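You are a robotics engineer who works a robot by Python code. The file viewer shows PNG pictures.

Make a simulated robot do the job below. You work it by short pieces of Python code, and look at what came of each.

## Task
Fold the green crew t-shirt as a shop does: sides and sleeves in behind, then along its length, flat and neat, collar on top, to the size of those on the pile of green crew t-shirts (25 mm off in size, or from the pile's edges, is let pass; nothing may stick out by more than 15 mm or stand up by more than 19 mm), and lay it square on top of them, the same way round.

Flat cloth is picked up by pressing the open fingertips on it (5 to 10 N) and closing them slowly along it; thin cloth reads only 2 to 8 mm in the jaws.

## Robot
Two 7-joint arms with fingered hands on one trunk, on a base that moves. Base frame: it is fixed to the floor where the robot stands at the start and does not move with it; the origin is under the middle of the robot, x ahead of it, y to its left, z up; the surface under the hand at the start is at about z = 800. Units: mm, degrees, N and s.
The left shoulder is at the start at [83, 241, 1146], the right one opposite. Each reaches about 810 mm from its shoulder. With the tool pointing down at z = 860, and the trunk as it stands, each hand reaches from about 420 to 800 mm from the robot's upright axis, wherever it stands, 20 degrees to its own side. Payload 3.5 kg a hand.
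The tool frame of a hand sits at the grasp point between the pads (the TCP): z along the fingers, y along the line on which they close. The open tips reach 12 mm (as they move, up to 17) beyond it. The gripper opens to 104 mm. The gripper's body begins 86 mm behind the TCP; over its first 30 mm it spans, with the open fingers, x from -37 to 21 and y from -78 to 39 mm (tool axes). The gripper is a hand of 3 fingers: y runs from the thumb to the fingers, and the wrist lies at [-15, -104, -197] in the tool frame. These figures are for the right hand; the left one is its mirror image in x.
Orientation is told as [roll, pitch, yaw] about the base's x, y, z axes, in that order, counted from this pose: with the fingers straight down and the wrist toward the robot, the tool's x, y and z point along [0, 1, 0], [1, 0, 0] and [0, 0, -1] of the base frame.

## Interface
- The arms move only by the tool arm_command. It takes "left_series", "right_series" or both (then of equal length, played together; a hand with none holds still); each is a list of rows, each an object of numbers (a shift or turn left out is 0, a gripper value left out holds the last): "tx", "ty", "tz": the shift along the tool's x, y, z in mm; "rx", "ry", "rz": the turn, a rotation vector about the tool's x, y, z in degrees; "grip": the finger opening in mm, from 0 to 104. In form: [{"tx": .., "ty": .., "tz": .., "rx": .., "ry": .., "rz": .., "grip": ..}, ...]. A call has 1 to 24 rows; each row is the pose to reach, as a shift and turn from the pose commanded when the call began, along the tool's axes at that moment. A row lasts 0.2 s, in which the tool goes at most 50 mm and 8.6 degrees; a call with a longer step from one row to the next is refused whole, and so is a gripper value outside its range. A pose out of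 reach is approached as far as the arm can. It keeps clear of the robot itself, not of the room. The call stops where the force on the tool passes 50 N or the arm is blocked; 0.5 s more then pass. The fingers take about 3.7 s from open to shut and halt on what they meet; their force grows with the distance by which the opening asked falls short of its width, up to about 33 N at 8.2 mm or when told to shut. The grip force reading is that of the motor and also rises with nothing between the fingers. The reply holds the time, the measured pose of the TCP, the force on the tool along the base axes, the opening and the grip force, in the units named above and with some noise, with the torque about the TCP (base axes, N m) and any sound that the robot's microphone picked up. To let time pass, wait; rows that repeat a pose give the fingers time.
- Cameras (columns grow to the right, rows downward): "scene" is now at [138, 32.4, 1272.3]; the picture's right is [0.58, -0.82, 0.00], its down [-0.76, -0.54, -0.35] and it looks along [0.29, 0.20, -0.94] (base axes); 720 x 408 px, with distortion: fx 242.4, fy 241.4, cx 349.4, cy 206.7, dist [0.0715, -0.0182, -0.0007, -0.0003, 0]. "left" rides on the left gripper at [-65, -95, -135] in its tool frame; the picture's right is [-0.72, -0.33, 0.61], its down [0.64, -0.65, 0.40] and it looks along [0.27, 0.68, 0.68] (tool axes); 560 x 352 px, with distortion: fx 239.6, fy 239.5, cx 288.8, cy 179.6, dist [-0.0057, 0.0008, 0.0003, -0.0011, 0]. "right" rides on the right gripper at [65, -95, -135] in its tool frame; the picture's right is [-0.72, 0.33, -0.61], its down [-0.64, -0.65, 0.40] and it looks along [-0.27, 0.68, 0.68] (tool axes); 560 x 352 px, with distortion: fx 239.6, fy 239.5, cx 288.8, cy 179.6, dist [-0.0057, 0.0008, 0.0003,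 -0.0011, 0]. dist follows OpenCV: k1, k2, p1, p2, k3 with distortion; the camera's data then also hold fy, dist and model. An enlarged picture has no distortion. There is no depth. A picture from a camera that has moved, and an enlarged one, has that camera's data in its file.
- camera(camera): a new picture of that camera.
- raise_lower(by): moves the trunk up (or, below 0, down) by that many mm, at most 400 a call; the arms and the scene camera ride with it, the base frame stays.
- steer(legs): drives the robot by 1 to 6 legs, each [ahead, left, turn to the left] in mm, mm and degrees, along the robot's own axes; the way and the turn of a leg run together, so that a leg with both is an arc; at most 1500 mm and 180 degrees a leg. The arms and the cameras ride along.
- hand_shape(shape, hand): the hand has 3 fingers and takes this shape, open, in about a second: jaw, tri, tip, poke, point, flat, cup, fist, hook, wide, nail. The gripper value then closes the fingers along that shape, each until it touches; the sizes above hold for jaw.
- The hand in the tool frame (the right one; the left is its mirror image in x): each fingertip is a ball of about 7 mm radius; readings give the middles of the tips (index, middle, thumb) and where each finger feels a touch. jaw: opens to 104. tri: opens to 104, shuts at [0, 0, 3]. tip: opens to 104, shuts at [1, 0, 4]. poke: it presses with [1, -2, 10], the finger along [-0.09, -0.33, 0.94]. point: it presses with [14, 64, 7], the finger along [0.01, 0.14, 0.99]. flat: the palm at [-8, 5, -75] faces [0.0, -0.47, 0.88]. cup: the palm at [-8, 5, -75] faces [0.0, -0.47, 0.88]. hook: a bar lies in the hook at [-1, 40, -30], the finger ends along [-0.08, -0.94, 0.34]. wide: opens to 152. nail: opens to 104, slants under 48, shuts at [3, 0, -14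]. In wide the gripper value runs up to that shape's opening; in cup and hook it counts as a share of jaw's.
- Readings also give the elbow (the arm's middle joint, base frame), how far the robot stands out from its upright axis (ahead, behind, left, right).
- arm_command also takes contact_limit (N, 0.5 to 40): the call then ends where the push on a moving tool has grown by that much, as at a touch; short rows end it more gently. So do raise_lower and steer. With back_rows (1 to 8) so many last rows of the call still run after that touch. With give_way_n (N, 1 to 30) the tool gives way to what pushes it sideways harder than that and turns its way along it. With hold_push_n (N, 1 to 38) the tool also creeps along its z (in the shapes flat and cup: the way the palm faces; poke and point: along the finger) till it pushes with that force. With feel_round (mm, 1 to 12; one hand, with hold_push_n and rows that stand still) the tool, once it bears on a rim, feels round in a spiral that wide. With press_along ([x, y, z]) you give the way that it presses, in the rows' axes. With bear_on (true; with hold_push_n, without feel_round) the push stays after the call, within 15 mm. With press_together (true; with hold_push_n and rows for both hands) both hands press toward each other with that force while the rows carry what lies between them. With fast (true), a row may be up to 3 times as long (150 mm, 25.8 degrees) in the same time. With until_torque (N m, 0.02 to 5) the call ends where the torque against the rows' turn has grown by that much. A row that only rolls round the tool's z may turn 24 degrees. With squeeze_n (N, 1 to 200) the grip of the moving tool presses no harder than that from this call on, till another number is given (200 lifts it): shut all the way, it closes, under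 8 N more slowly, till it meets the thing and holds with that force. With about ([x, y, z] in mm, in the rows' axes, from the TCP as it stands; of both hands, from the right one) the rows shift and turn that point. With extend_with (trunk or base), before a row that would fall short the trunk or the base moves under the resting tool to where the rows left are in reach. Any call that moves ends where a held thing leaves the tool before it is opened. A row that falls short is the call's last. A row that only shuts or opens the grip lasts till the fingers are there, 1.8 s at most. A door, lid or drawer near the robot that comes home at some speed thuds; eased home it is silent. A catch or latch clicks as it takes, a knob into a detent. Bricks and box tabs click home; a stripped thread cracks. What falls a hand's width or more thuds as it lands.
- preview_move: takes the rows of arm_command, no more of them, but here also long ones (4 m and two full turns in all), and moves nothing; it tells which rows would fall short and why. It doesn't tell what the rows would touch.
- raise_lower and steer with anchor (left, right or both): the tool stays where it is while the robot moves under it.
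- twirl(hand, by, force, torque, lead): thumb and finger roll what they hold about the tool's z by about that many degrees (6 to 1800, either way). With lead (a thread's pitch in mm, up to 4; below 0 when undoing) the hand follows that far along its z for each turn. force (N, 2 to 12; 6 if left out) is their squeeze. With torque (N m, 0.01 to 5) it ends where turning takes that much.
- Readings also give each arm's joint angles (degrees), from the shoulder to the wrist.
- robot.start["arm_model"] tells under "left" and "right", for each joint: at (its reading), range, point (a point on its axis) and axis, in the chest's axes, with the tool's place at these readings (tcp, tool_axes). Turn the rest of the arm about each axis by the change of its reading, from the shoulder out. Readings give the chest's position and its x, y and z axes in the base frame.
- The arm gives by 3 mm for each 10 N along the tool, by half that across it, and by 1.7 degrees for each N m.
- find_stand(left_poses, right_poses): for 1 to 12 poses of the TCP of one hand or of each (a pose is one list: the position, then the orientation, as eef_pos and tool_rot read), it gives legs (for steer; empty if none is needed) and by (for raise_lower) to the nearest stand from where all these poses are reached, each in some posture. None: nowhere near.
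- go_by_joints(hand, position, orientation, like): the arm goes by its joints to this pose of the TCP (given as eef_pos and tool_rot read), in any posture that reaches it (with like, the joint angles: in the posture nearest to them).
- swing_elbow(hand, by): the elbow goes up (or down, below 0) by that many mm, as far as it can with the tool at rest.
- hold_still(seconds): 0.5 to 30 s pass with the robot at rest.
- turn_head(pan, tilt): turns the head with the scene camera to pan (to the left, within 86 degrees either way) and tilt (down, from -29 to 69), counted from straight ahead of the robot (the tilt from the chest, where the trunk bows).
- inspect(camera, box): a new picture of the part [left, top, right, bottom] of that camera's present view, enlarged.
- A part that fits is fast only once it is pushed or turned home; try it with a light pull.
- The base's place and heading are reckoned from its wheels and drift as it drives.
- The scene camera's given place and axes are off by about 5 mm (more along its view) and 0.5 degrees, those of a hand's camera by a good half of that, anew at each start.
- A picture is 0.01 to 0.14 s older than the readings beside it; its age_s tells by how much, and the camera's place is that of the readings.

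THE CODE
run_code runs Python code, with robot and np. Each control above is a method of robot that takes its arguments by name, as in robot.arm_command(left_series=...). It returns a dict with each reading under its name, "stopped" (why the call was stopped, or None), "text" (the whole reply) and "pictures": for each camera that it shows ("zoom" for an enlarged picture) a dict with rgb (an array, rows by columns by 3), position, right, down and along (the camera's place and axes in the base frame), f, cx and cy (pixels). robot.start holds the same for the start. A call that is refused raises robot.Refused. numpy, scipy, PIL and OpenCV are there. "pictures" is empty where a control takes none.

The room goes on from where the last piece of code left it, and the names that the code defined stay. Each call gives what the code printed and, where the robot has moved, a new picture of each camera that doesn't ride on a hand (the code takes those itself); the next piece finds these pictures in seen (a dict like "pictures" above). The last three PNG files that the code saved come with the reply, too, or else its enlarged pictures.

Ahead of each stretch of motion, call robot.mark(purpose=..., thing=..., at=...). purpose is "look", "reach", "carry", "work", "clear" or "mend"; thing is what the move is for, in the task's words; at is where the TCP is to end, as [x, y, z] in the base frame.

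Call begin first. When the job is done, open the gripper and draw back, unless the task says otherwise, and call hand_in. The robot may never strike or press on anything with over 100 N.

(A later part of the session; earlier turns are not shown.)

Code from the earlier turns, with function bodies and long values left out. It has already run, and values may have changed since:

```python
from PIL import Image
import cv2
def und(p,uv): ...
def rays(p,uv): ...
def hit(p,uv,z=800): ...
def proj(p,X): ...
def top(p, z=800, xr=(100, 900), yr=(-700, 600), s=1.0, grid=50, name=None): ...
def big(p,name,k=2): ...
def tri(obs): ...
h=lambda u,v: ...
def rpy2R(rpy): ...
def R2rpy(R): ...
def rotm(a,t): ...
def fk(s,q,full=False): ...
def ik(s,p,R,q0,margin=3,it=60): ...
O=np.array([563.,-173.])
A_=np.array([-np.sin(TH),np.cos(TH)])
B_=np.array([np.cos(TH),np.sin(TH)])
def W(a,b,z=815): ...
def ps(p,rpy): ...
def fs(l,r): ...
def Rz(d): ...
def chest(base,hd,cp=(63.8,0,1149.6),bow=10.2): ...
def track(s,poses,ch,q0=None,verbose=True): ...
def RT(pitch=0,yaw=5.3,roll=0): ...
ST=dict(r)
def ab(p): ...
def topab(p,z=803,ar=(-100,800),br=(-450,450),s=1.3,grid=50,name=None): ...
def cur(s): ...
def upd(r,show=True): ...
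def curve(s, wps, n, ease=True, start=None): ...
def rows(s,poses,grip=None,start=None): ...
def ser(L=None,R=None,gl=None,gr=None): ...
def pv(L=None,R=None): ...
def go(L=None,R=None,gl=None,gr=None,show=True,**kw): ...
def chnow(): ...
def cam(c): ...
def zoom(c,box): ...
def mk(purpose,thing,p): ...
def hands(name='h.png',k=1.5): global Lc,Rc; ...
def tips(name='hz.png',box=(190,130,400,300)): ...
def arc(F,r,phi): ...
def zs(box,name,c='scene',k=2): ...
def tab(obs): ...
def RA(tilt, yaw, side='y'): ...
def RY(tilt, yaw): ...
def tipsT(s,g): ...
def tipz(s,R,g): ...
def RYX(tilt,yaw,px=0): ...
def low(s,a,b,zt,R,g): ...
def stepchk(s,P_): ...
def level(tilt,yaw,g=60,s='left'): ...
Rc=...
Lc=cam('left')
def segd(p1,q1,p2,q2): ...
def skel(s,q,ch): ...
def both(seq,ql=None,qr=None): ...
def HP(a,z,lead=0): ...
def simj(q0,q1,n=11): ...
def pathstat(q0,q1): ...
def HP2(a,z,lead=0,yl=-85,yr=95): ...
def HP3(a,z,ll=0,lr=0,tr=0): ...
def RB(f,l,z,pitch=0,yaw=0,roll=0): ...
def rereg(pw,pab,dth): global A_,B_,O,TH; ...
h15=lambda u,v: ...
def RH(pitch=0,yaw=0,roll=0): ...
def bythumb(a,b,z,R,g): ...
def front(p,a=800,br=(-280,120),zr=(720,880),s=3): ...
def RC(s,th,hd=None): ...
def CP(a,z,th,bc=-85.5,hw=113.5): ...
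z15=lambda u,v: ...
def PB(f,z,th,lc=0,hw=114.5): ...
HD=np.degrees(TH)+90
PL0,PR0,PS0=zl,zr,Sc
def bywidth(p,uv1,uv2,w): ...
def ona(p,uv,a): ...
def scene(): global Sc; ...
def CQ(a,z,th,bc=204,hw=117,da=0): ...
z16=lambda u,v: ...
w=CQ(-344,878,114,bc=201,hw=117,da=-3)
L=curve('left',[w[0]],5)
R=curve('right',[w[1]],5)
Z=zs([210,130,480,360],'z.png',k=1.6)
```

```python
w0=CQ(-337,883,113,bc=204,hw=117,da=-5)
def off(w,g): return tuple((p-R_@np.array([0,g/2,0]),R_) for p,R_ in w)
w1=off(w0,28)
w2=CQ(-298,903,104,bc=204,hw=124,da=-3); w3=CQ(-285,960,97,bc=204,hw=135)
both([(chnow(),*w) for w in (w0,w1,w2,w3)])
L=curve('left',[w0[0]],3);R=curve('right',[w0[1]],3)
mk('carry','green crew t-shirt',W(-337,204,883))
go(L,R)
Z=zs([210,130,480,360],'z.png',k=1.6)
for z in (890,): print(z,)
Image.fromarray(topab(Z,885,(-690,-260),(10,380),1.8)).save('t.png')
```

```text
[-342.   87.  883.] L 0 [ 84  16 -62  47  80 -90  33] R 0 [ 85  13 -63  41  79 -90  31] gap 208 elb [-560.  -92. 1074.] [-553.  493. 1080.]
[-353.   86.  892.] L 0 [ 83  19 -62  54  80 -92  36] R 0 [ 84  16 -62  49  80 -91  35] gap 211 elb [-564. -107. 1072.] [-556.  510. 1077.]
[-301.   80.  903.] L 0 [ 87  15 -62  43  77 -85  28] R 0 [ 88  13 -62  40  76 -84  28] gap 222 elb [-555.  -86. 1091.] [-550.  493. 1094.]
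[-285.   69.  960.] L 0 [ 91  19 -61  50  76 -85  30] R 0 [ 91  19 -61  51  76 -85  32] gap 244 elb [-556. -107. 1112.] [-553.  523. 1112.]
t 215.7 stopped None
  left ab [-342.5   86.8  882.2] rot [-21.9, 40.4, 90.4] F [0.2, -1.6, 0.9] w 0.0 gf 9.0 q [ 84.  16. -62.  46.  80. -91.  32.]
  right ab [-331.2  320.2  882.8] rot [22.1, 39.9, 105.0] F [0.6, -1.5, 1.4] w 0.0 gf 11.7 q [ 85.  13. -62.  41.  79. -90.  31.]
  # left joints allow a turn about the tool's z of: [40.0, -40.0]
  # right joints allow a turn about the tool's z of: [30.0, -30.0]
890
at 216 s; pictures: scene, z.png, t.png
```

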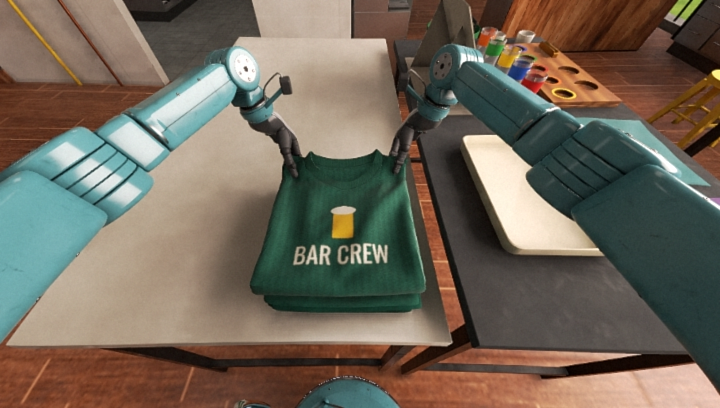

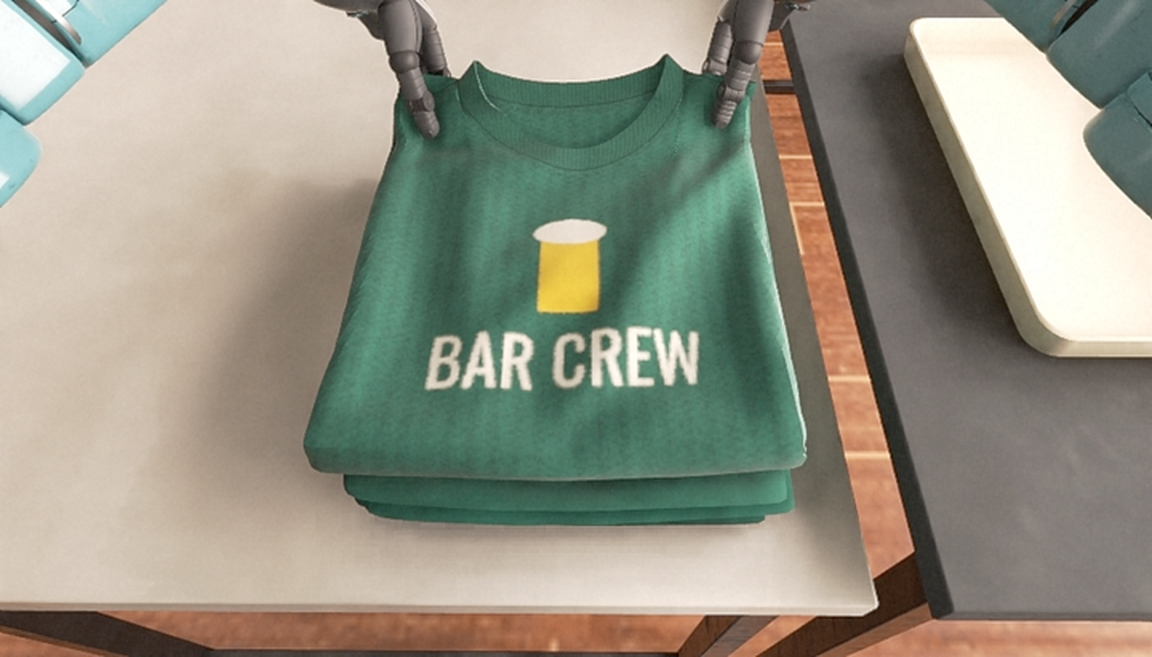

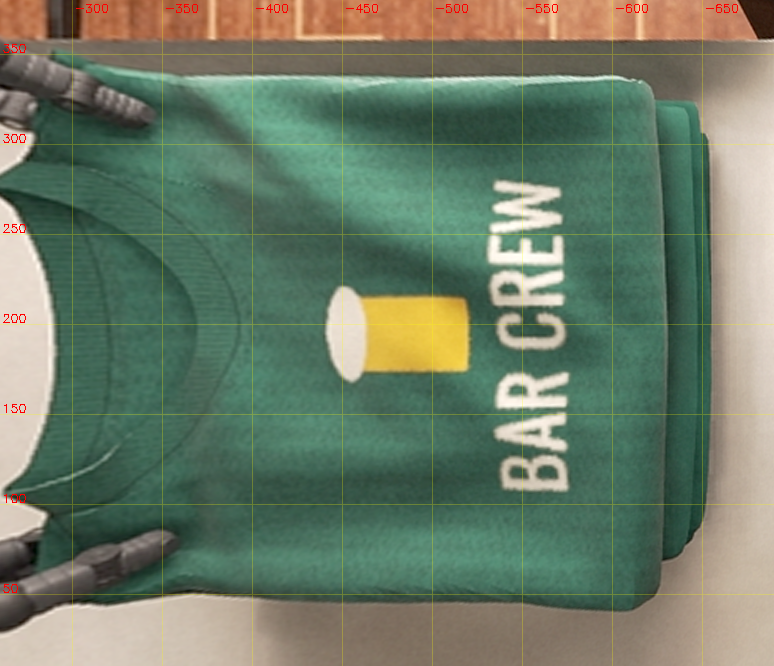

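```python
mk('clear','green crew t-shirt',W(-285,204,960))
L=curve('left',[w1[0]],6,ease=False);R=curve('right',[w1[1]],6,ease=False)
g=[8,13,18,23,28,28]
L+=curve('left',[w2[0],w3[0]],10,start=w1[0]);R+=curve('right',[w2[1],w3[1]],10,start=w1[1])
g+=[28]*10
print(stepchk('left',L),stepchk('right',R))
go(L,R,g,g)
hands()
Z=zs([210,130,480,360],'z.png',k=1.6)
Image.fromarray(topab(Z,885,(-690,-260),(10,380),1.8)).save('t.png')
```

```text
(np.float64(14.255730657673324), np.float64(2.2905280691615117)) (np.float64(13.888135994941551), np.float64(2.279839865380923))
t 219.5 stopped None
  left ab [-285.4   68.2  959.2] rot [-19.7, 24.0, 91.8] F [0.8, -1.2, -0.1] w 27.1 gf 0.0 q [ 91.  20. -62.  50.  77. -84.  31.]
  right ab [-284.3  340.   959.7] rot [19.5, 24.4, 103.7] F [0.7, -0.3, 0.8] w 25.3 gf 0.0 q [ 92.  19. -62.  50.  77. -85.  32.]
  # left joints allow a turn about the tool's z of: [40.0, -40.0]
  # right joints allow a turn about the tool's z of: [40.0, -40.0]
at 220 s; pictures: scene, h.png, z.png, t.png
```

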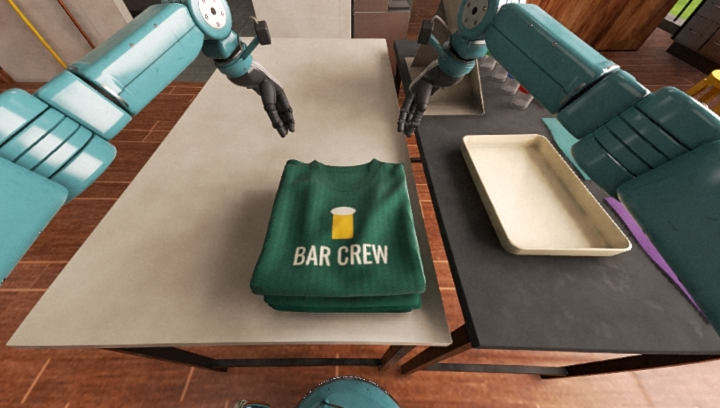

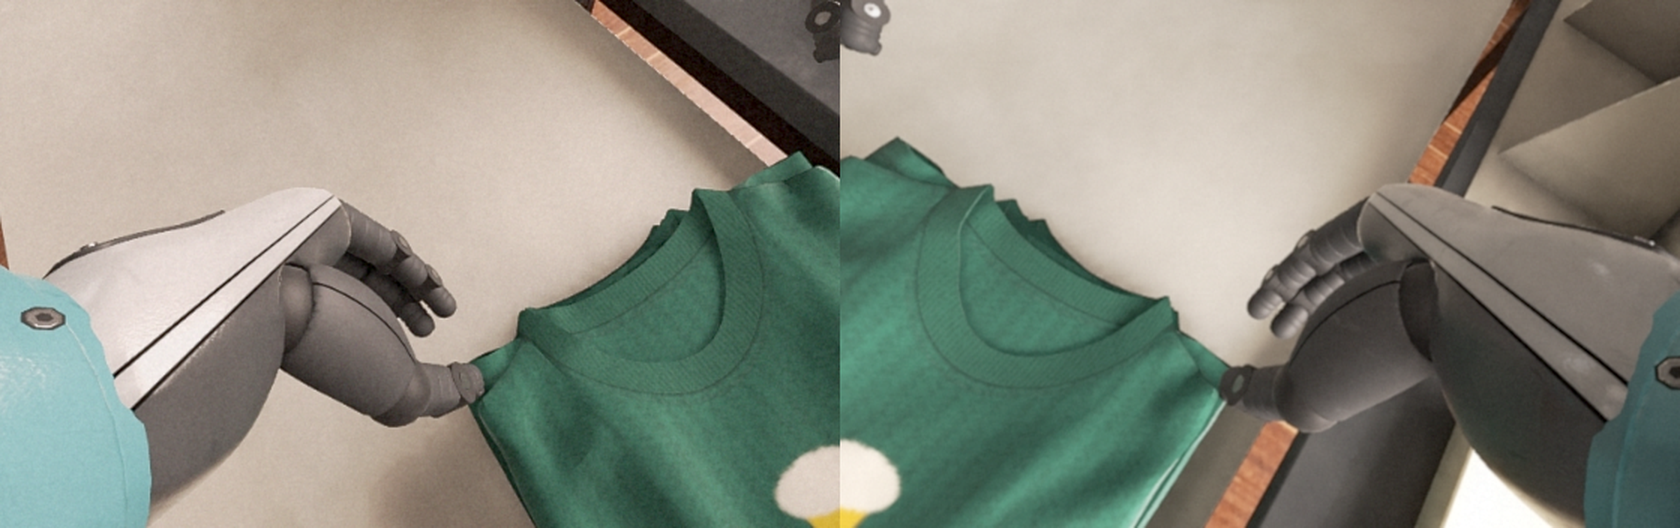

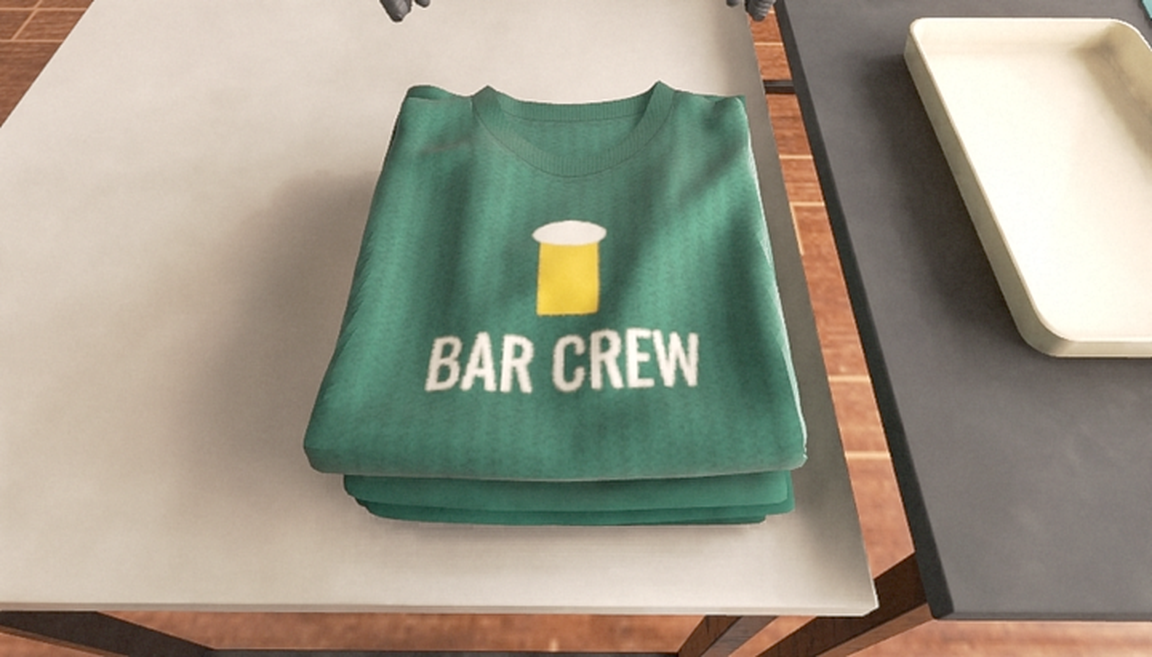

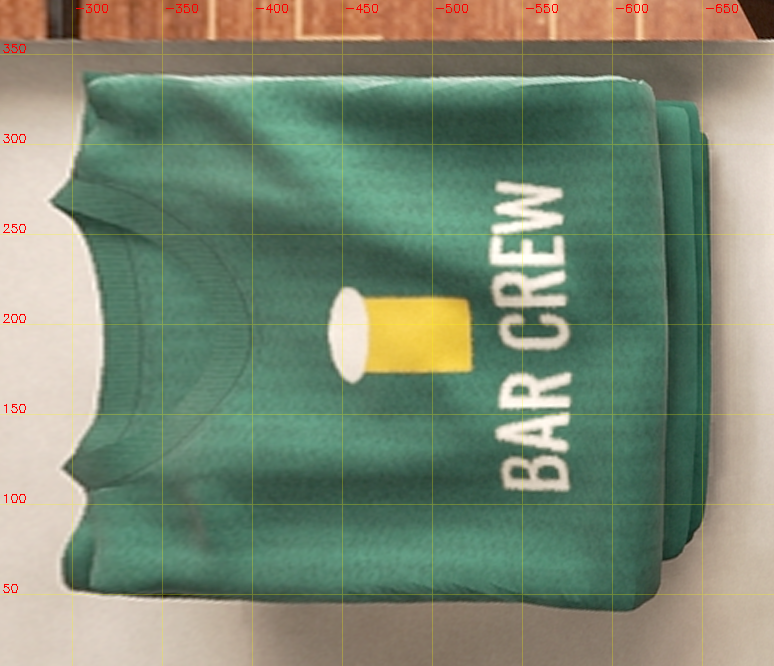

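```python
zl=zoom('left',[290,80,560,352]); zr=zoom('right',[0,80,270,352])
a=np.hstack([zl['rgb'],zr['rgb']]); Image.fromarray((255*(a/255.)**0.6).astype(np.uint8)).resize((int(a.shape[1]*1.5),int(a.shape[0]*1.5)),Image.LANCZOS).save('z.png')
Zt=zs([265,150,425,210],'z2.png',k=2)
print(ab(zl['position']),ab(zr['position']))
print('pkg tip -b',tab([(Z,z16(488,85)),(Lc,h15(527,309)),(Rc,h15(989-840,184))]),'+b',tab([(Z,z16(659,81)),(Lc,h15(696,188)),(Rc,h15(1168-840,297))]))
print('foam top',tab([(Lc,h15(838,443)),(Rc,h15(845-840,439)),(Z,z16(569,220))]))
```

```text
[-312.21094649   81.96919262 1133.4       ] [-310.69847409  326.77924639 1134.        ]
pkg tip -b (array([-287.,  122.,  877.]), [3.3, 1.5, 2.4]) +b (array([-282.,  272.,  878.]), [2.4, 0.9, 3.1])
foam top (array([-438.,  198.,  896.]), [12.8, 7.9, 10.6])
at 220 s; pictures: z.png, z2.png
```

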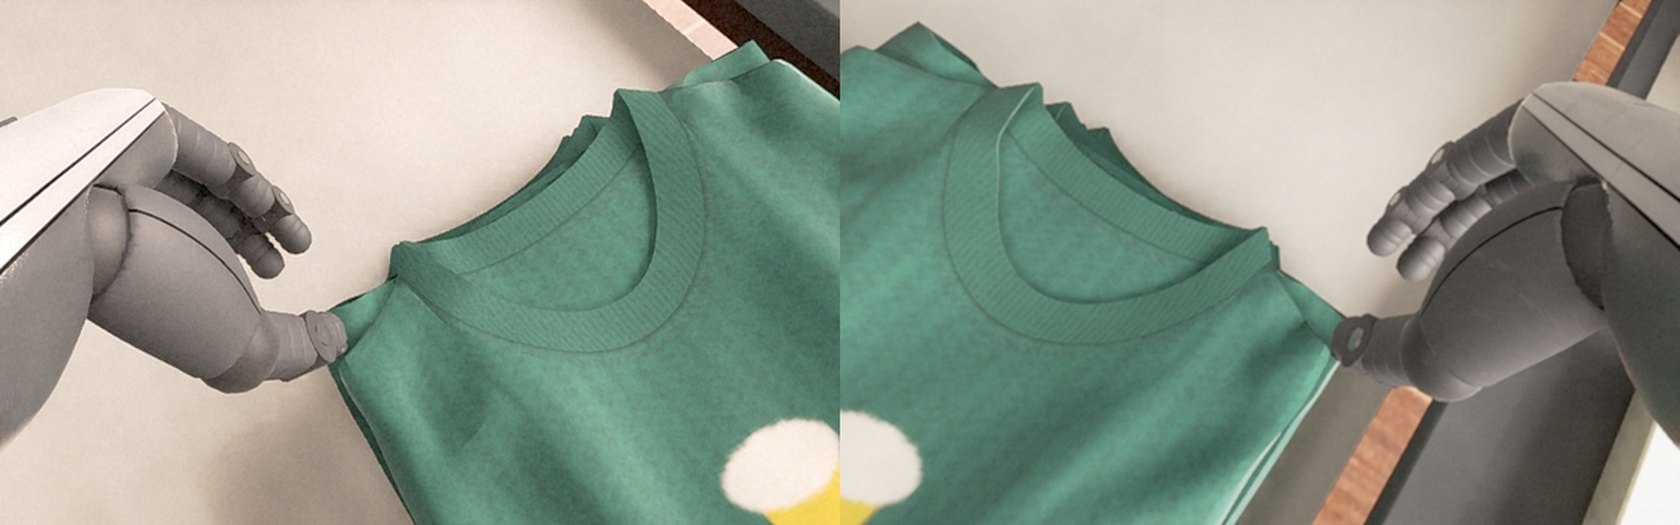

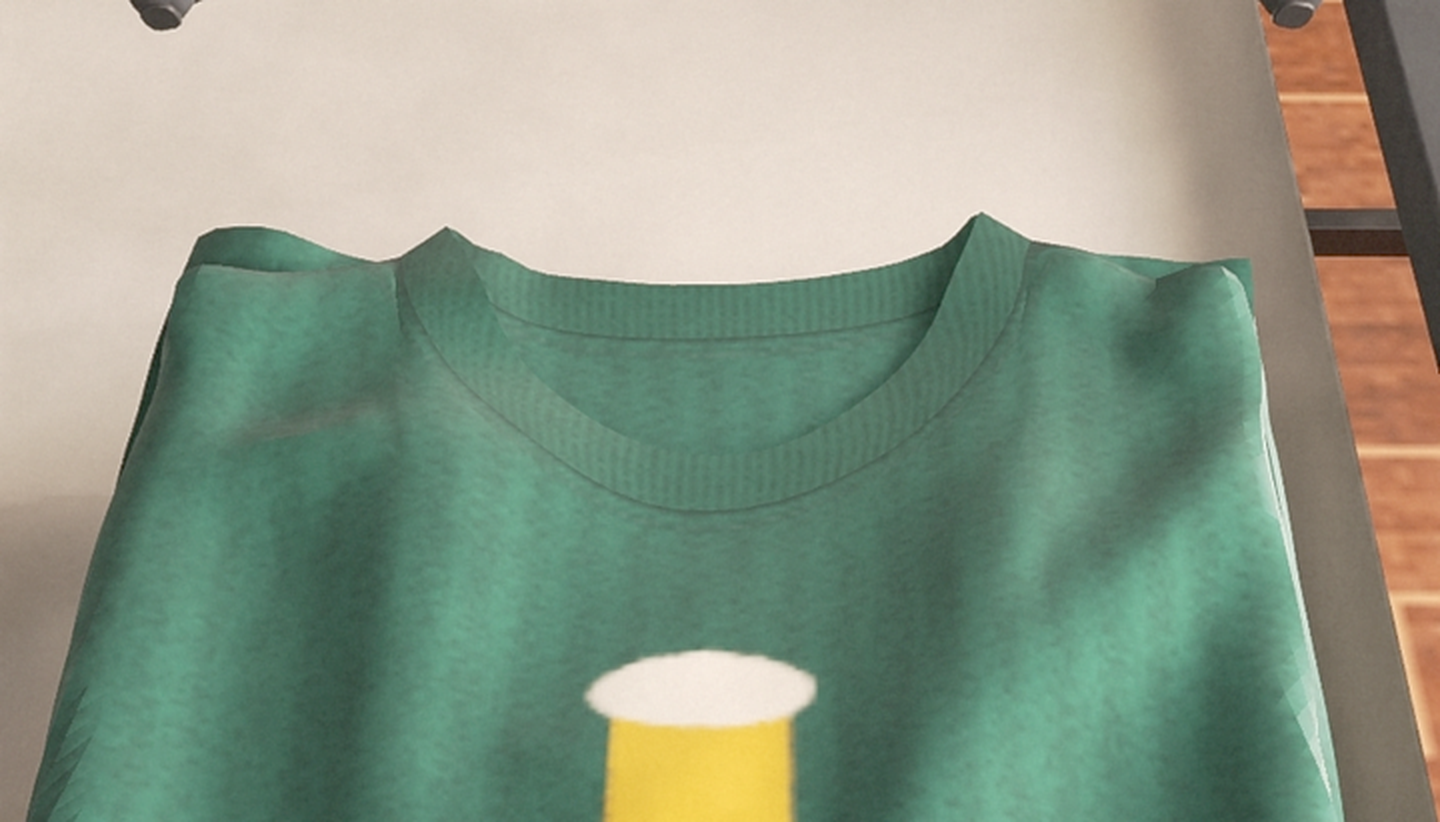

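```python
from scipy import ndimage as ndi
def tiles(c,ar,br,z=882,n=(3,3),lim=None):
    p=cam(c); H_,W_=p['rgb'].shape[:2]; out=[]
    aa=np.linspace(ar[0],ar[1],n[0]+1); bb=np.linspace(br[0],br[1],n[1]+1)
    for i in range(n[0]):
        for j in range(n[1]):
            pts=np.array([W(a,b,zz) for a in aa[i:i+2] for b in bb[j:j+2] for zz in(z-20,z+25)])
            uv=proj(p,pts); l,t=np.maximum(uv.min(0),0); r_,b_=np.minimum(uv.max(0),[W_,H_])
            if r_-l<20 or b_-t<20: continue
            out.append(zoom(c,[int(l),int(t),int(r_),int(b_)]))
    return out
def ortho(ts,z,ar,br,s):
    bs=np.arange(br[1],br[0],-1/s); as_=np.arange(ar[1],ar[0],-1/s); Aa,Bb=np.meshgrid(as_,bs)
    X=O[0]+Aa*A_[0]+Bb*B_[0]; Y=O[1]+Aa*A_[1]+Bb*B_[1]; Pw=np.stack([X.ravel(),Y.ravel(),np.broadcast_to(z,X.shape).ravel()],1)
    acc=np.zeros(X.shape,np.float32); ws=np.zeros(X.shape,np.float32)
    for p in ts:
        d=Pw-np.array(p['position']); k=d@np.array(p['along'])
        u=(p['cx']+p['f']*(d@np.array(p['right']))/k).reshape(X.shape).astype(np.float32); v=(p['cy']+p['f']*(d@np.array(p['down']))/k).reshape(X.shape).astype(np.float32)
        g=p['rgb'][...,1].astype(np.float32); H_,W_=g.shape
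        w=np.clip(np.minimum(np.minimum(u,W_-1-u),np.minimum(v,H_-1-v))/40,0,1)**2
        acc+=w*cv2.remap(g,u,v,cv2.INTER_LINEAR); ws+=w
    return acc/np.maximum(ws,1e-6),ws>1e-4
AR=(-480,-270);BR=(30,360)
TL=tiles('left',AR,BR,n=(2,3));TR=tiles('right',AR,BR,n=(2,3));TS=tiles('scene',(-650,-270),BR,n=(4,3))
print(len(TL),len(TR),len(TS),[round(t['f']) for t in TL+TR+TS])
def hp(g,s1=1.2,s2=6):
    l=np.log(g+5); return cv2.GaussianBlur(l,(0,0),s1)-cv2.GaussianBlur(l,(0,0),s2)
ims=[ortho(T,880,AR,BR,2.4)[0] for T in (TL,TR,TS)]
Image.fromarray(np.clip(128+np.hstack([hp(i) for i in ims])*1800,0,255).astype(np.uint8)).save('t.png')
```

```text
6 6 12 [589, 557, 238, 477, 507, 522, 266, 512, 578, 518, 515, 478, 1545, 1555, 1523, 1881, 1878, 1845, 2121, 2161, 2161, 2431, 2498, 2493]
at 220 s; pictures: t.png
```

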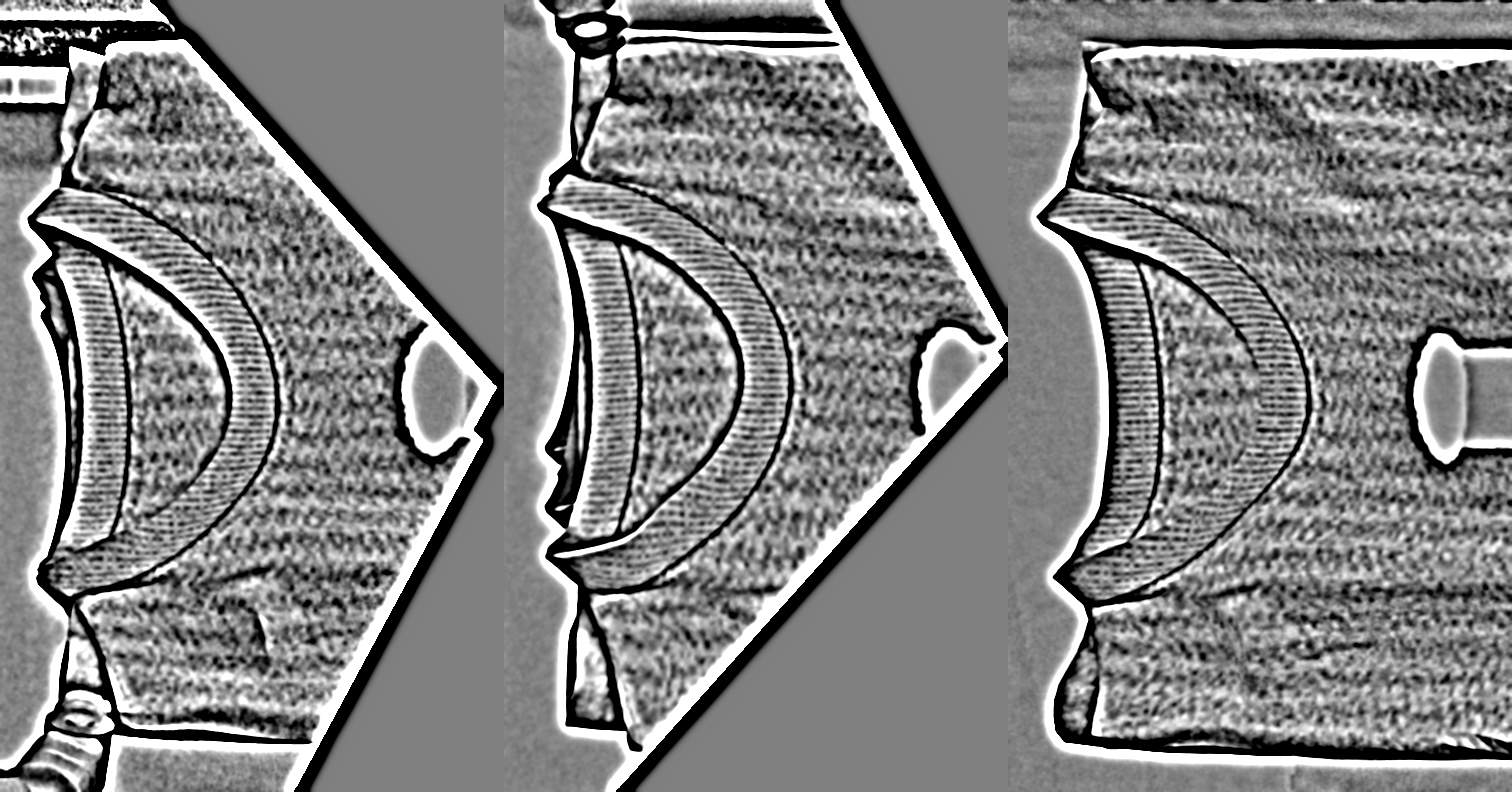

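```python
def ncc(a,b,ma,mb,sg):
    G=lambda x:cv2.GaussianBlur(x,(0,0),sg)
    m=(ma&mb).astype(np.float32)
    return G(a*b*m)/np.sqrt(G(a*a*m)*G(b*b*m)+1e-12)*(G(m)>0.7)
def prep(T,z,ar,br,s):
    g,m=ortho(T,z,ar,br,s); x=hp(g,0.9*s/2,3*s/2); x=x/np.sqrt(cv2.GaussianBlur(x*x,(0,0),2*s)+1e-5)
    return x.astype(np.float32),ndi.binary_erosion(m,iterations=int(4*s))
def shift(x,da,db,s): return cv2.warpAffine(x.astype(np.float32),np.float32([[1,0,-da*s],[0,1,-db*s]]),x.shape[::-1])
def sweep(T1,T2,ar,br,axis,zs_=np.arange(858,918,1.),s=1.6,offs=np.arange(-9,9.1,1),sg=6):
    I1=[prep(T1,z,ar,br,s) for z in zs_]; I2=[prep(T2,z,ar,br,s) for z in zs_]
    best=None
    def run(o):
        da,db=(o*axis[0],o*axis[1])
        return np.array([ncc(i1[0],shift(i2[0],da,db,s),i1[1],shift(i2[1],da,db,s)>0.5,sg*s) for i1,i2 in zip(I1,I2)])
    sc=[]; mx=[]; zz=[]
    for o in offs:
        C=run(o); mx.append(C.max(0)); zz.append(zs_[C.argmax(0)]); sc.append(np.mean(np.clip(mx[-1],0,1)**3))
    k=int(np.argmax(sc)); sel=slice(max(k-2,0),k+3); mx=np.array(mx[sel]); zz=np.array(zz[sel]); j=mx.argmax(0)
    print('offset',offs[k],np.round(np.array(sc)*100,1))
    return np.take_along_axis(zz,j[None],0)[0],mx.max(0)
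def showh(Zm,Cm,ar,br,s=1.6,thr=0.45,k=1.5,step=20):
    col=cv2.applyColorMap(np.clip((Zm-860)/50*255,0,255).astype(np.uint8),cv2.COLORMAP_TURBO)[...,::-1].copy(); col[Cm<thr]=40
    col=cv2.resize(col,None,fx=k,fy=k,interpolation=cv2.INTER_NEAREST)
    for a in np.arange(ar[1]-step/2,ar[0],-step*1.0):
        for b in np.arange(br[1]-step/2,br[0],-step*1.0):
            c_,r_=int((ar[1]-a)*s),int((br[1]-b)*s)
            if Cm[r_,c_]>thr: cv2.putText(col,'%d'%(Zm[r_,c_]-857),(int(c_*k)-8,int(r_*k)+4),0,0.45,(0,0,0),1)
    for a in range(int(np.ceil(ar[0]/50)*50),ar[1],50): cv2.putText(col,str(a),(int((ar[1]-a)*s*k)-15,12),0,0.4,(255,255,255),1)
    for b in range(int(np.ceil(br[0]/50)*50),br[1],50): cv2.putText(col,str(b),(0,int((br[1]-b)*s*k)+4),0,0.4,(255,255,255),1)
    return col
import time; t0=time.time()
Z1_,C1_=sweep(TL,TR,AR,BR,(1,0),offs=np.arange(0,8.1,1))
Z2_,C2_=sweep(TS,TL,AR,BR,(0,1),offs=np.arange(-6,3.1,1))
Z3_,C3_=sweep(TS,TR,AR,BR,(0,1),offs=np.arange(-9,1.1,1))
print(time.time()-t0)
Image.fromarray(np.hstack([showh(Z1_,C1_,AR,BR),showh(Z2_,C2_,AR,BR),showh(Z3_,C3_,AR,BR)])).save('t.png')
```

```text
offset 3.0 [1.4 2.  4.1 8.2 6.9 3.9 1.9 1.4 1.4]
offset -2.0 [3.1 3.3 3.5 4.7 4.7 3.  3.3 2.9 2.3 2.1]
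offset -6.0 [2.3 2.5 3.8 6.7 6.7 3.2 2.4 2.2 1.7 1.6 1.7]
106.46736407279968
at 220 s; pictures: t.png
```

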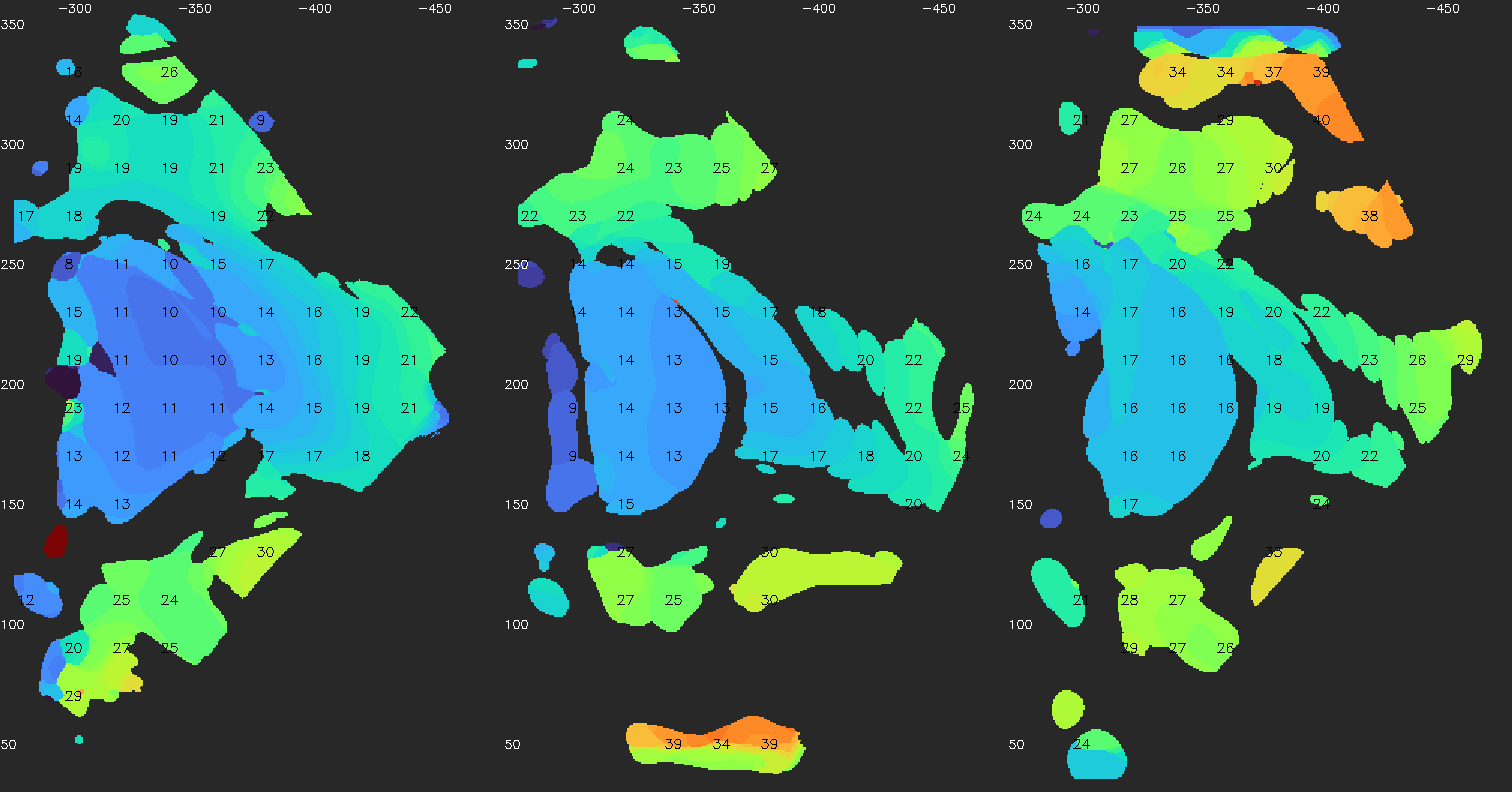

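```python
PF=np.array([-3,63,-36.])
def FP(s,a,b,z,yaw,pitch=-22,roll=0):
    sg=1 if s=='left' else -1
    R_=Rz(HD-sg*yaw)@rpy2R([0,pitch,0]); pf=PF*np.array([-sg,1,1])
    return W(a,b,z)-R_@pf,R_
def FB(a,db,z,yaw,pitch=-22,bc=196): return FP('left',a,bc-db,z,yaw,pitch),FP('right',a,bc+db,z,yaw,pitch)
ch=chnow()
for yaw in (90,70,45,20,0):
    print('yaw',yaw)
    seq=[FB(-330,110,960,yaw),FB(-330,110,875,yaw),FB(-420,110,875,yaw),FB(-520,110,875,yaw),FB(-610,100,875,yaw),FB(-610,100,930,yaw)]
    both([(ch,*w) for w in seq])
```

```text
yaw 90
[-333.   41.  903.] L 0 [ 72  28 -44  52 109 -85 -79] R 0 [ 71  28 -45  55 108 -81 -76] gap 310 elb [-596. -158. 1033.] [-593.  571. 1028.]
[-333.   41.  818.] L 0 [ 69  23 -45  37 108 -83 -93] R 0 [ 67  22 -46  42 108 -79 -89] gap 310 elb [-593. -129. 1013.] [-594.  545. 1005.]
[-423.   41.  818.] L 0 [ 50  40 -42  78 110 -72 -77] R 0 [ 50  39 -44  81 108 -69 -74] gap 310 elb [-676. -211.  972.] [-669.  623.  969.]
[-523.   41.  818.] L 0 [ 34  54 -39 105 110 -61 -71] R 0 [ 35  52 -41 107 107 -58 -67] gap 310 elb [-752. -266.  980.] [-740.  677.  974.]
[-613.   51.  818.] L 0 [ 19  66 -37 124 109 -48 -69] R 0 [ 22  63 -41 126 102 -46 -62] gap 290 elb [-806. -300. 1012.] [-791.  711. 1000.]
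[-613.   51.  873.] L 0 [ 23  71 -33 131 112 -49 -62] R 0 [ 27  67 -37 133 105 -47 -54] gap 290 elb [-801. -311. 1039.] [-784.  721. 1023.]
yaw 70
[-348.   45.  903.] L 0 [ 61  42 -46  83 104 -59 -53] R 0 [ 62  41 -48  85 102 -56 -49] gap 302 elb [-652. -220. 1012.] [-643.  632. 1011.]
[-348.   45.  818.] L 0 [ 54  38 -46  74 105 -55 -66] R 0 [ 55  37 -48  76 103 -52 -62] gap 302 elb [-660. -201.  979.] [-653.  614.  977.]
[-438.   45.  818.] L 0 [ 42  52 -45 100 103 -45 -56] R 0 [ 43  51 -49 102  98 -42 -50] gap 302 elb [-726. -257.  983.] [-714.  669.  981.]
[-538.   45.  818.] L 0 [ 27  67 -45 121  99 -31 -50] R 0 [ 31  64 -50 123  89 -30 -40] gap 302 elb [-789. -300. 1020.] [-772.  712. 1012.]
[-628.   55.  818.] L 0 [ 15  79 -48 137  84 -16 -40] R 0 [ 18  73 -51 139  64 -20 -20] gap 283 elb [-823. -322. 1066.] [-812.  733. 1040.]
[-628.   55.  873.] L 12 [ 21  84 -45 141 101 -19 -46] R 19 [ 23  77 -46 141  87 -23 -32] gap 289 elb [-820. -329. 1100.] [-804.  739. 1065.]
yaw 45
[-364.   56.  903.] L 0 [ 62  54 -59 108  66 -36   3] R 0 [ 63  51 -61 109  59 -37  11] gap 279 elb [-684. -260. 1033.] [-668.  668. 1030.]
[-364.   56.  818.] L 0 [ 55  50 -63 100  64 -26  -3] R 0 [ 56  48 -65 101  55 -27   7] gap 279 elb [-691. -247. 1002.] [-678.  655.  998.]
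[-454.   56.  818.] L 0 [ 39  60 -56 120  42 -27  17] R 0 [ 40  56 -57 121  34 -31  23] gap 279 elb [-751. -280. 1002.] [-736.  686.  989.]
[-554.   56.  818.] L 0 [ 15  68 -45 138  17 -28  34] R 0 [ 19  63 -50 139  13 -34  36] gap 279 elb [-817. -303. 1015.] [-801.  709.  993.]
[-644.   66.  818.] L 30 [-13  71 -35 141 -20 -16  58] R 35 [ -8  65 -42 141 -15 -21  49] gap 267 elb [-873. -311. 1032.] [-868.  715.  999.]
[-644.   66.  873.] L 62 [-15  81 -26 141 -29  -4  80] R 69 [  0  74 -41 141  -6  -9  54] gap 286 elb [-852. -326. 1078.] [-840.  735. 1042.]
yaw 20
[-373.   73.  903.] L 0 [ 65  49 -68 121  21 -58  58] R 0 [ 67  45 -71 121  18 -61  61] gap 218 elb [-665. -243. 1028.] [-645.  645. 1026.]
[-373.   73.  818.] L 0 [ 55  47 -71 113   7 -48  63] R 0 [ 58  43 -74 113   5 -52  66] gap 218 elb [-682. -232.  991.] [-663.  635.  989.]
[-463.   73.  818.] L 0 [ 45  53 -71 131  -4 -58  69] R 0 [ 49  49 -76 130  -6 -63  71] gap 218 elb [-725. -257.  985.] [-702.  658.  977.]
[-563.   73.  818.] L 21 [ 34  58 -79 141 -26 -62  78] R 18 [ 37  51 -83 141 -25 -71  76] gap 216 elb [-771. -273.  979.] [-744.  666.  958.]
[-653.   83.  818.] L 46 [ 15  55 -90 141 -62 -71  86] R 40 [ 24  45 -99 141 -58 -83  81] gap 176 elb [-832. -261.  948.] [-792.  644.  918.]
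[-653.   83.  873.] L 85 [ 16  51 -96 141 -74 -78  86] R 78 [  29   34 -108  141  -65 -100   75] gap 128 elb [-832. -247.  934.] [-770.  597.  891.]
yaw 0
[-375.   89.  903.] L 0 [ 73  38 -80 121  10 -84  81] R 0 [ 75  34 -82 120  10 -87  83] gap 84 elb [-619. -196. 1033.] [-601.  592. 1036.]
[-375.   89.  818.] L 0 [ 65  37 -85 113  -1 -76  86] R 0 [ 67  32 -88 111  -1 -79  89] gap 84 elb [-635. -189.  997.] [-617.  586.  999.]
[-465.   89.  818.] L 0 [ 59  40 -90 130 -10 -89  90] R 0 [ 62  35 -93 128  -9 -93  92] gap 84 elb [-661. -204.  981.] [-638.  597.  980.]
[-565.   89.  818.] L 9 [  50   38  -99  141  -26 -105   90] R 0 [  54   32 -102  141  -23 -110   93] gap 78 elb [-690. -195.  945.] [-661.  587.  947.]
[-655.   99.  818.] L 23 [  27   31 -102  141  -56 -112   80] R 12 [  24   27  -98  141  -55 -112   75] gap 38 elb [-777. -164.  882.] [-781.  560.  870.]
[-655.   99.  873.] L 54 [  14   21  -91  141  -71 -112   60] R 40 [  13   15  -89  141  -69 -112   55] gap 12 elb [-829. -110.  853.] [-831.  503.  847.]
at 220 s; pictures: none, as the robot has not moved
```

```python
mk('reach','green crew t-shirt',W(-345,196,870))
for s in('left','right'):
    r=robot.hand_shape(shape='flat',hand=s); upd(r,False)
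upd(r)
nT=np.array([0,-0.47,0.88]); nT/=np.linalg.norm(nT); fT=np.array([0,nT[2],-nT[1]]); palm=np.array([-8,5,-75.])
for s in('left','right'):
    t=np.array(ST[s+'_fingertips']); print(s,t.tolist(),'f',((t-palm)@fT).round(),'n',((t-palm)@nT).round())
scene();hands()
```

```text
t 221.3 stopped None
  left ab [-285.5   68.4  959.2] rot [-19.7, 24.1, 91.8] F [1.0, -1.2, 0.2] w 0.0 gf 0.0 q [ 91.  20. -62.  50.  77. -84.  31.]
  right ab [-284.3  340.   959.4] rot [19.5, 24.5, 103.7] F [0.9, 0.1, 1.3] w 95.9 gf 0.1 q [ 92.  19. -62.  50.  77. -85.  32.]
left [[-11.9, 96.6, -25.3], [11.5, 105.3, -19.0], [-39.7, 57.5, -46.8]] f [104. 115.  60.] n [1. 2. 0.]
right [[10.5, 93.4, -21.0], [-11.3, 103.4, -18.3], [46.0, 53.1, -46.2]] f [103. 114.  56.] n [6. 4. 3.]
at 221 s; pictures: scene, s.png, h.png
```

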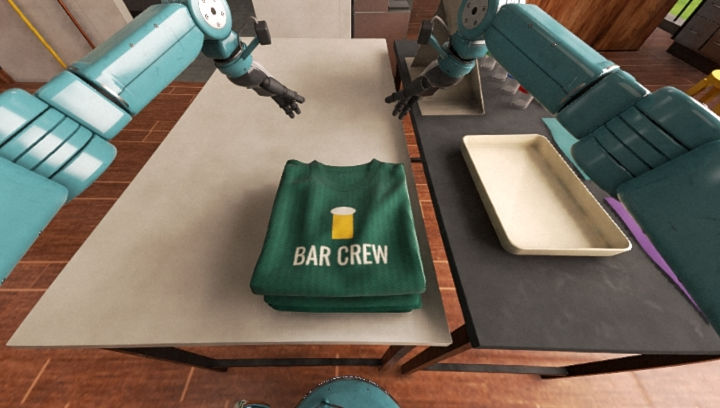

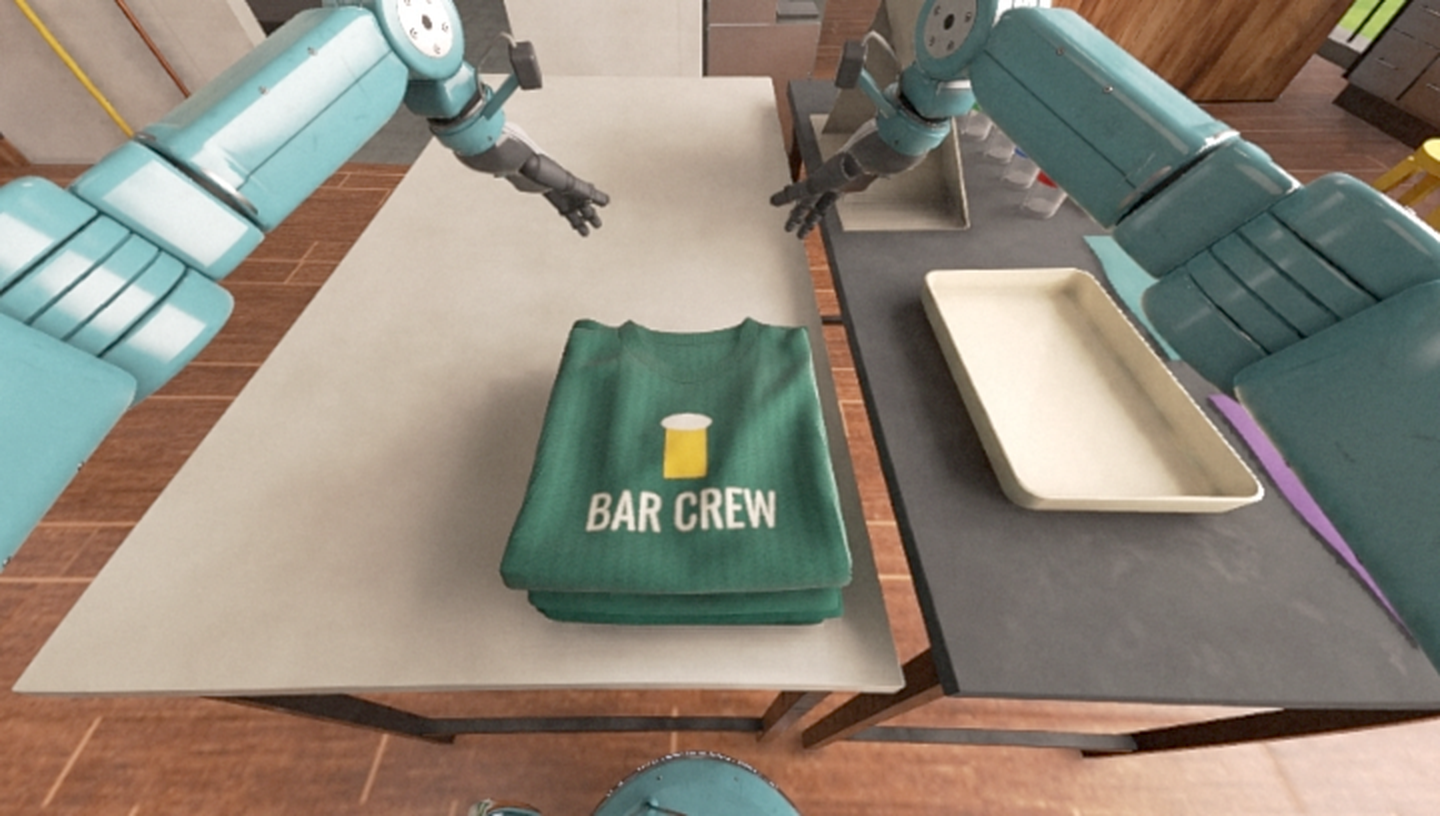

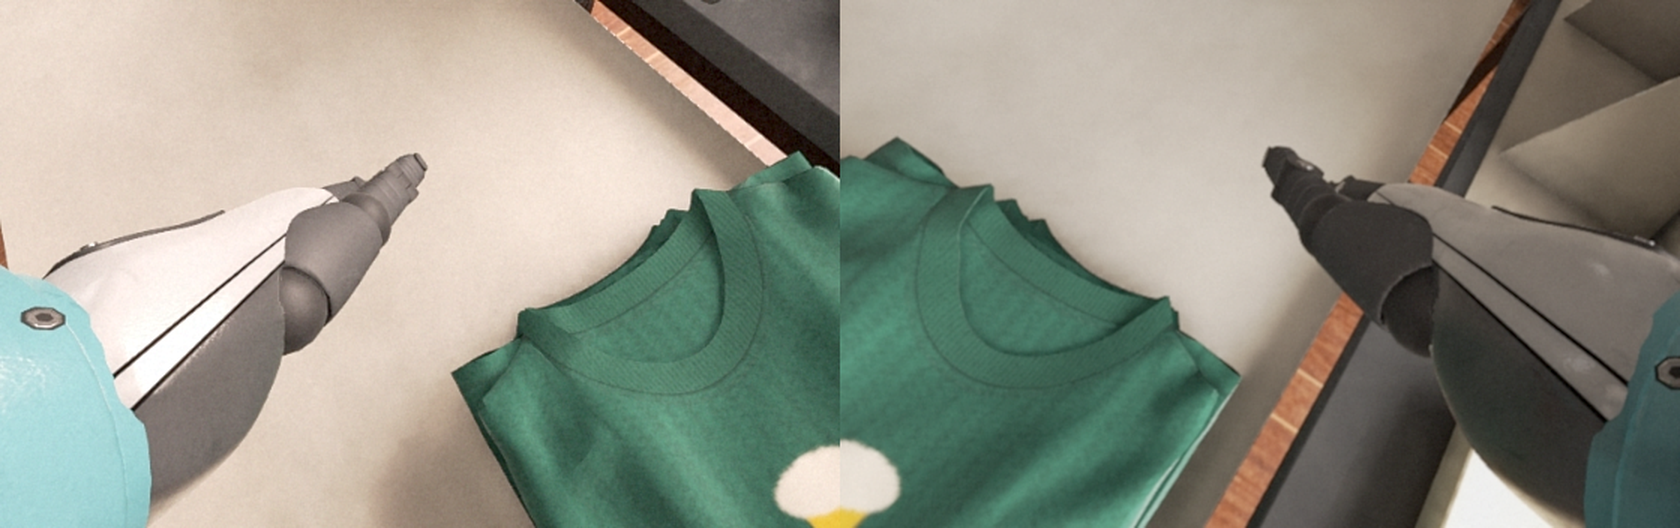

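```python
def pts(s,p,R_):
    sg=1 if s=='left' else -1
    Q=np.array([[-11.9*sg,96.6,-25.3],[11.5*sg,105.3,-19],[-39.7*sg,57.5,-46.8],[8*sg,5,-75],[-65*sg,-95,-135],[15*sg,-104,-197]])
    return ab(p+Q@R_.T)
def curveP(s,wps,n,start=None,ease=True):
    # smooth path of the finger pad point
    sg=1 if s=='left' else -1; pf=PF*np.array([-sg,1,1])
    p0,R0_=start or cur(s)
    c=curve(s,[(p+R_@pf,R_) for p,R_ in wps],n,ease,(p0+R0_@pf,R0_))
    return [(p-R_@pf,R_) for p,R_ in c]
w=FB(-330,106,918,80,-24)
L=curveP('left',[w[0]],16);R=curveP('right',[w[1]],16)
print(stepchk('left',L),stepchk('right',R))
for i in (3,7,11,15): print(pts('left',*L[i]).round().astype(int).tolist(),'\n   ',pts('right',*R[i]).round().astype(int).tolist())
both([(chnow(),L[i],R[i]) for i in (3,7,11,15)]); o=pv(L,R)
```

```text
(np.float64(10.46086196027516), np.float64(7.0597525979015465)) (np.float64(10.219292982974766), np.float64(7.0701458704026265))
[[-213, 94, 942], [-201, 78, 926], [-248, 101, 980], [-276, 32, 1001], [-365, 49, 1104], [-334, -43, 1135]] 
    [[-212, 311, 942], [-200, 328, 926], [-247, 304, 980], [-274, 372, 1002], [-364, 355, 1105], [-332, 447, 1135]]
[[-257, 111, 937], [-237, 101, 924], [-301, 99, 964], [-306, 24, 973], [-418, -6, 1047], [-364, -85, 1081]] 
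    [[-257, 289, 937], [-237, 299, 924], [-300, 301, 964], [-305, 376, 973], [-417, 406, 1048], [-363, 485, 1082]]
[[-306, 122, 929], [-281, 122, 922], [-348, 93, 942], [-327, 20, 946], [-436, -56, 984], [-367, -116, 1028]] 
    [[-306, 273, 929], [-281, 273, 922], [-347, 302, 942], [-327, 375, 946], [-435, 451, 984], [-366, 512, 1028]]
[[-339, 127, 922], [-314, 133, 920], [-374, 88, 926], [-337, 21, 930], [-429, -80, 944], [-356, -127, 997]] 
    [[-339, 265, 922], [-314, 259, 920], [-374, 304, 926], [-337, 371, 930], [-429, 472, 944], [-356, 519, 997]]
[-306.   58.  937.] L 0 [ 83  30 -59  68  79 -76  20] R 0 [ 83  29 -59  68  79 -76  22] gap 289 elb [-582. -160. 1078.] [-576.  573. 1079.]
[-327.   46.  904.] L 0 [ 72  38 -53  77  88 -65  -9] R 0 [ 72  36 -54  78  86 -64  -6] gap 308 elb [-618. -197. 1039.] [-610.  610. 1039.]
[-337.   44.  875.] L 0 [ 63  37 -47  72 102 -64 -48] R 0 [ 64  36 -48  75 100 -61 -44] gap 308 elb [-634. -197. 1009.] [-628.  610. 1007.]
[-340.   48.  859.] L 0 [ 61  33 -43  64 109 -70 -73] R 0 [ 61  32 -45  67 108 -67 -70] gap 295 elb [-631. -181.  996.] [-626.  594.  993.]
every row is in reach
left fingertips at the last pose, as now bent (base frame): [[676.0, -458.0, 922.0], [679.0, -433.0, 920.0], [641.0, -499.0, 926.0]]
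right fingertips at the last pose, as now bent (base frame): [[813.0, -440.0, 917.0], [803.0, -417.0, 918.0], [858.0, -477.0, 923.0]]
at 221 s; pictures: scene
```

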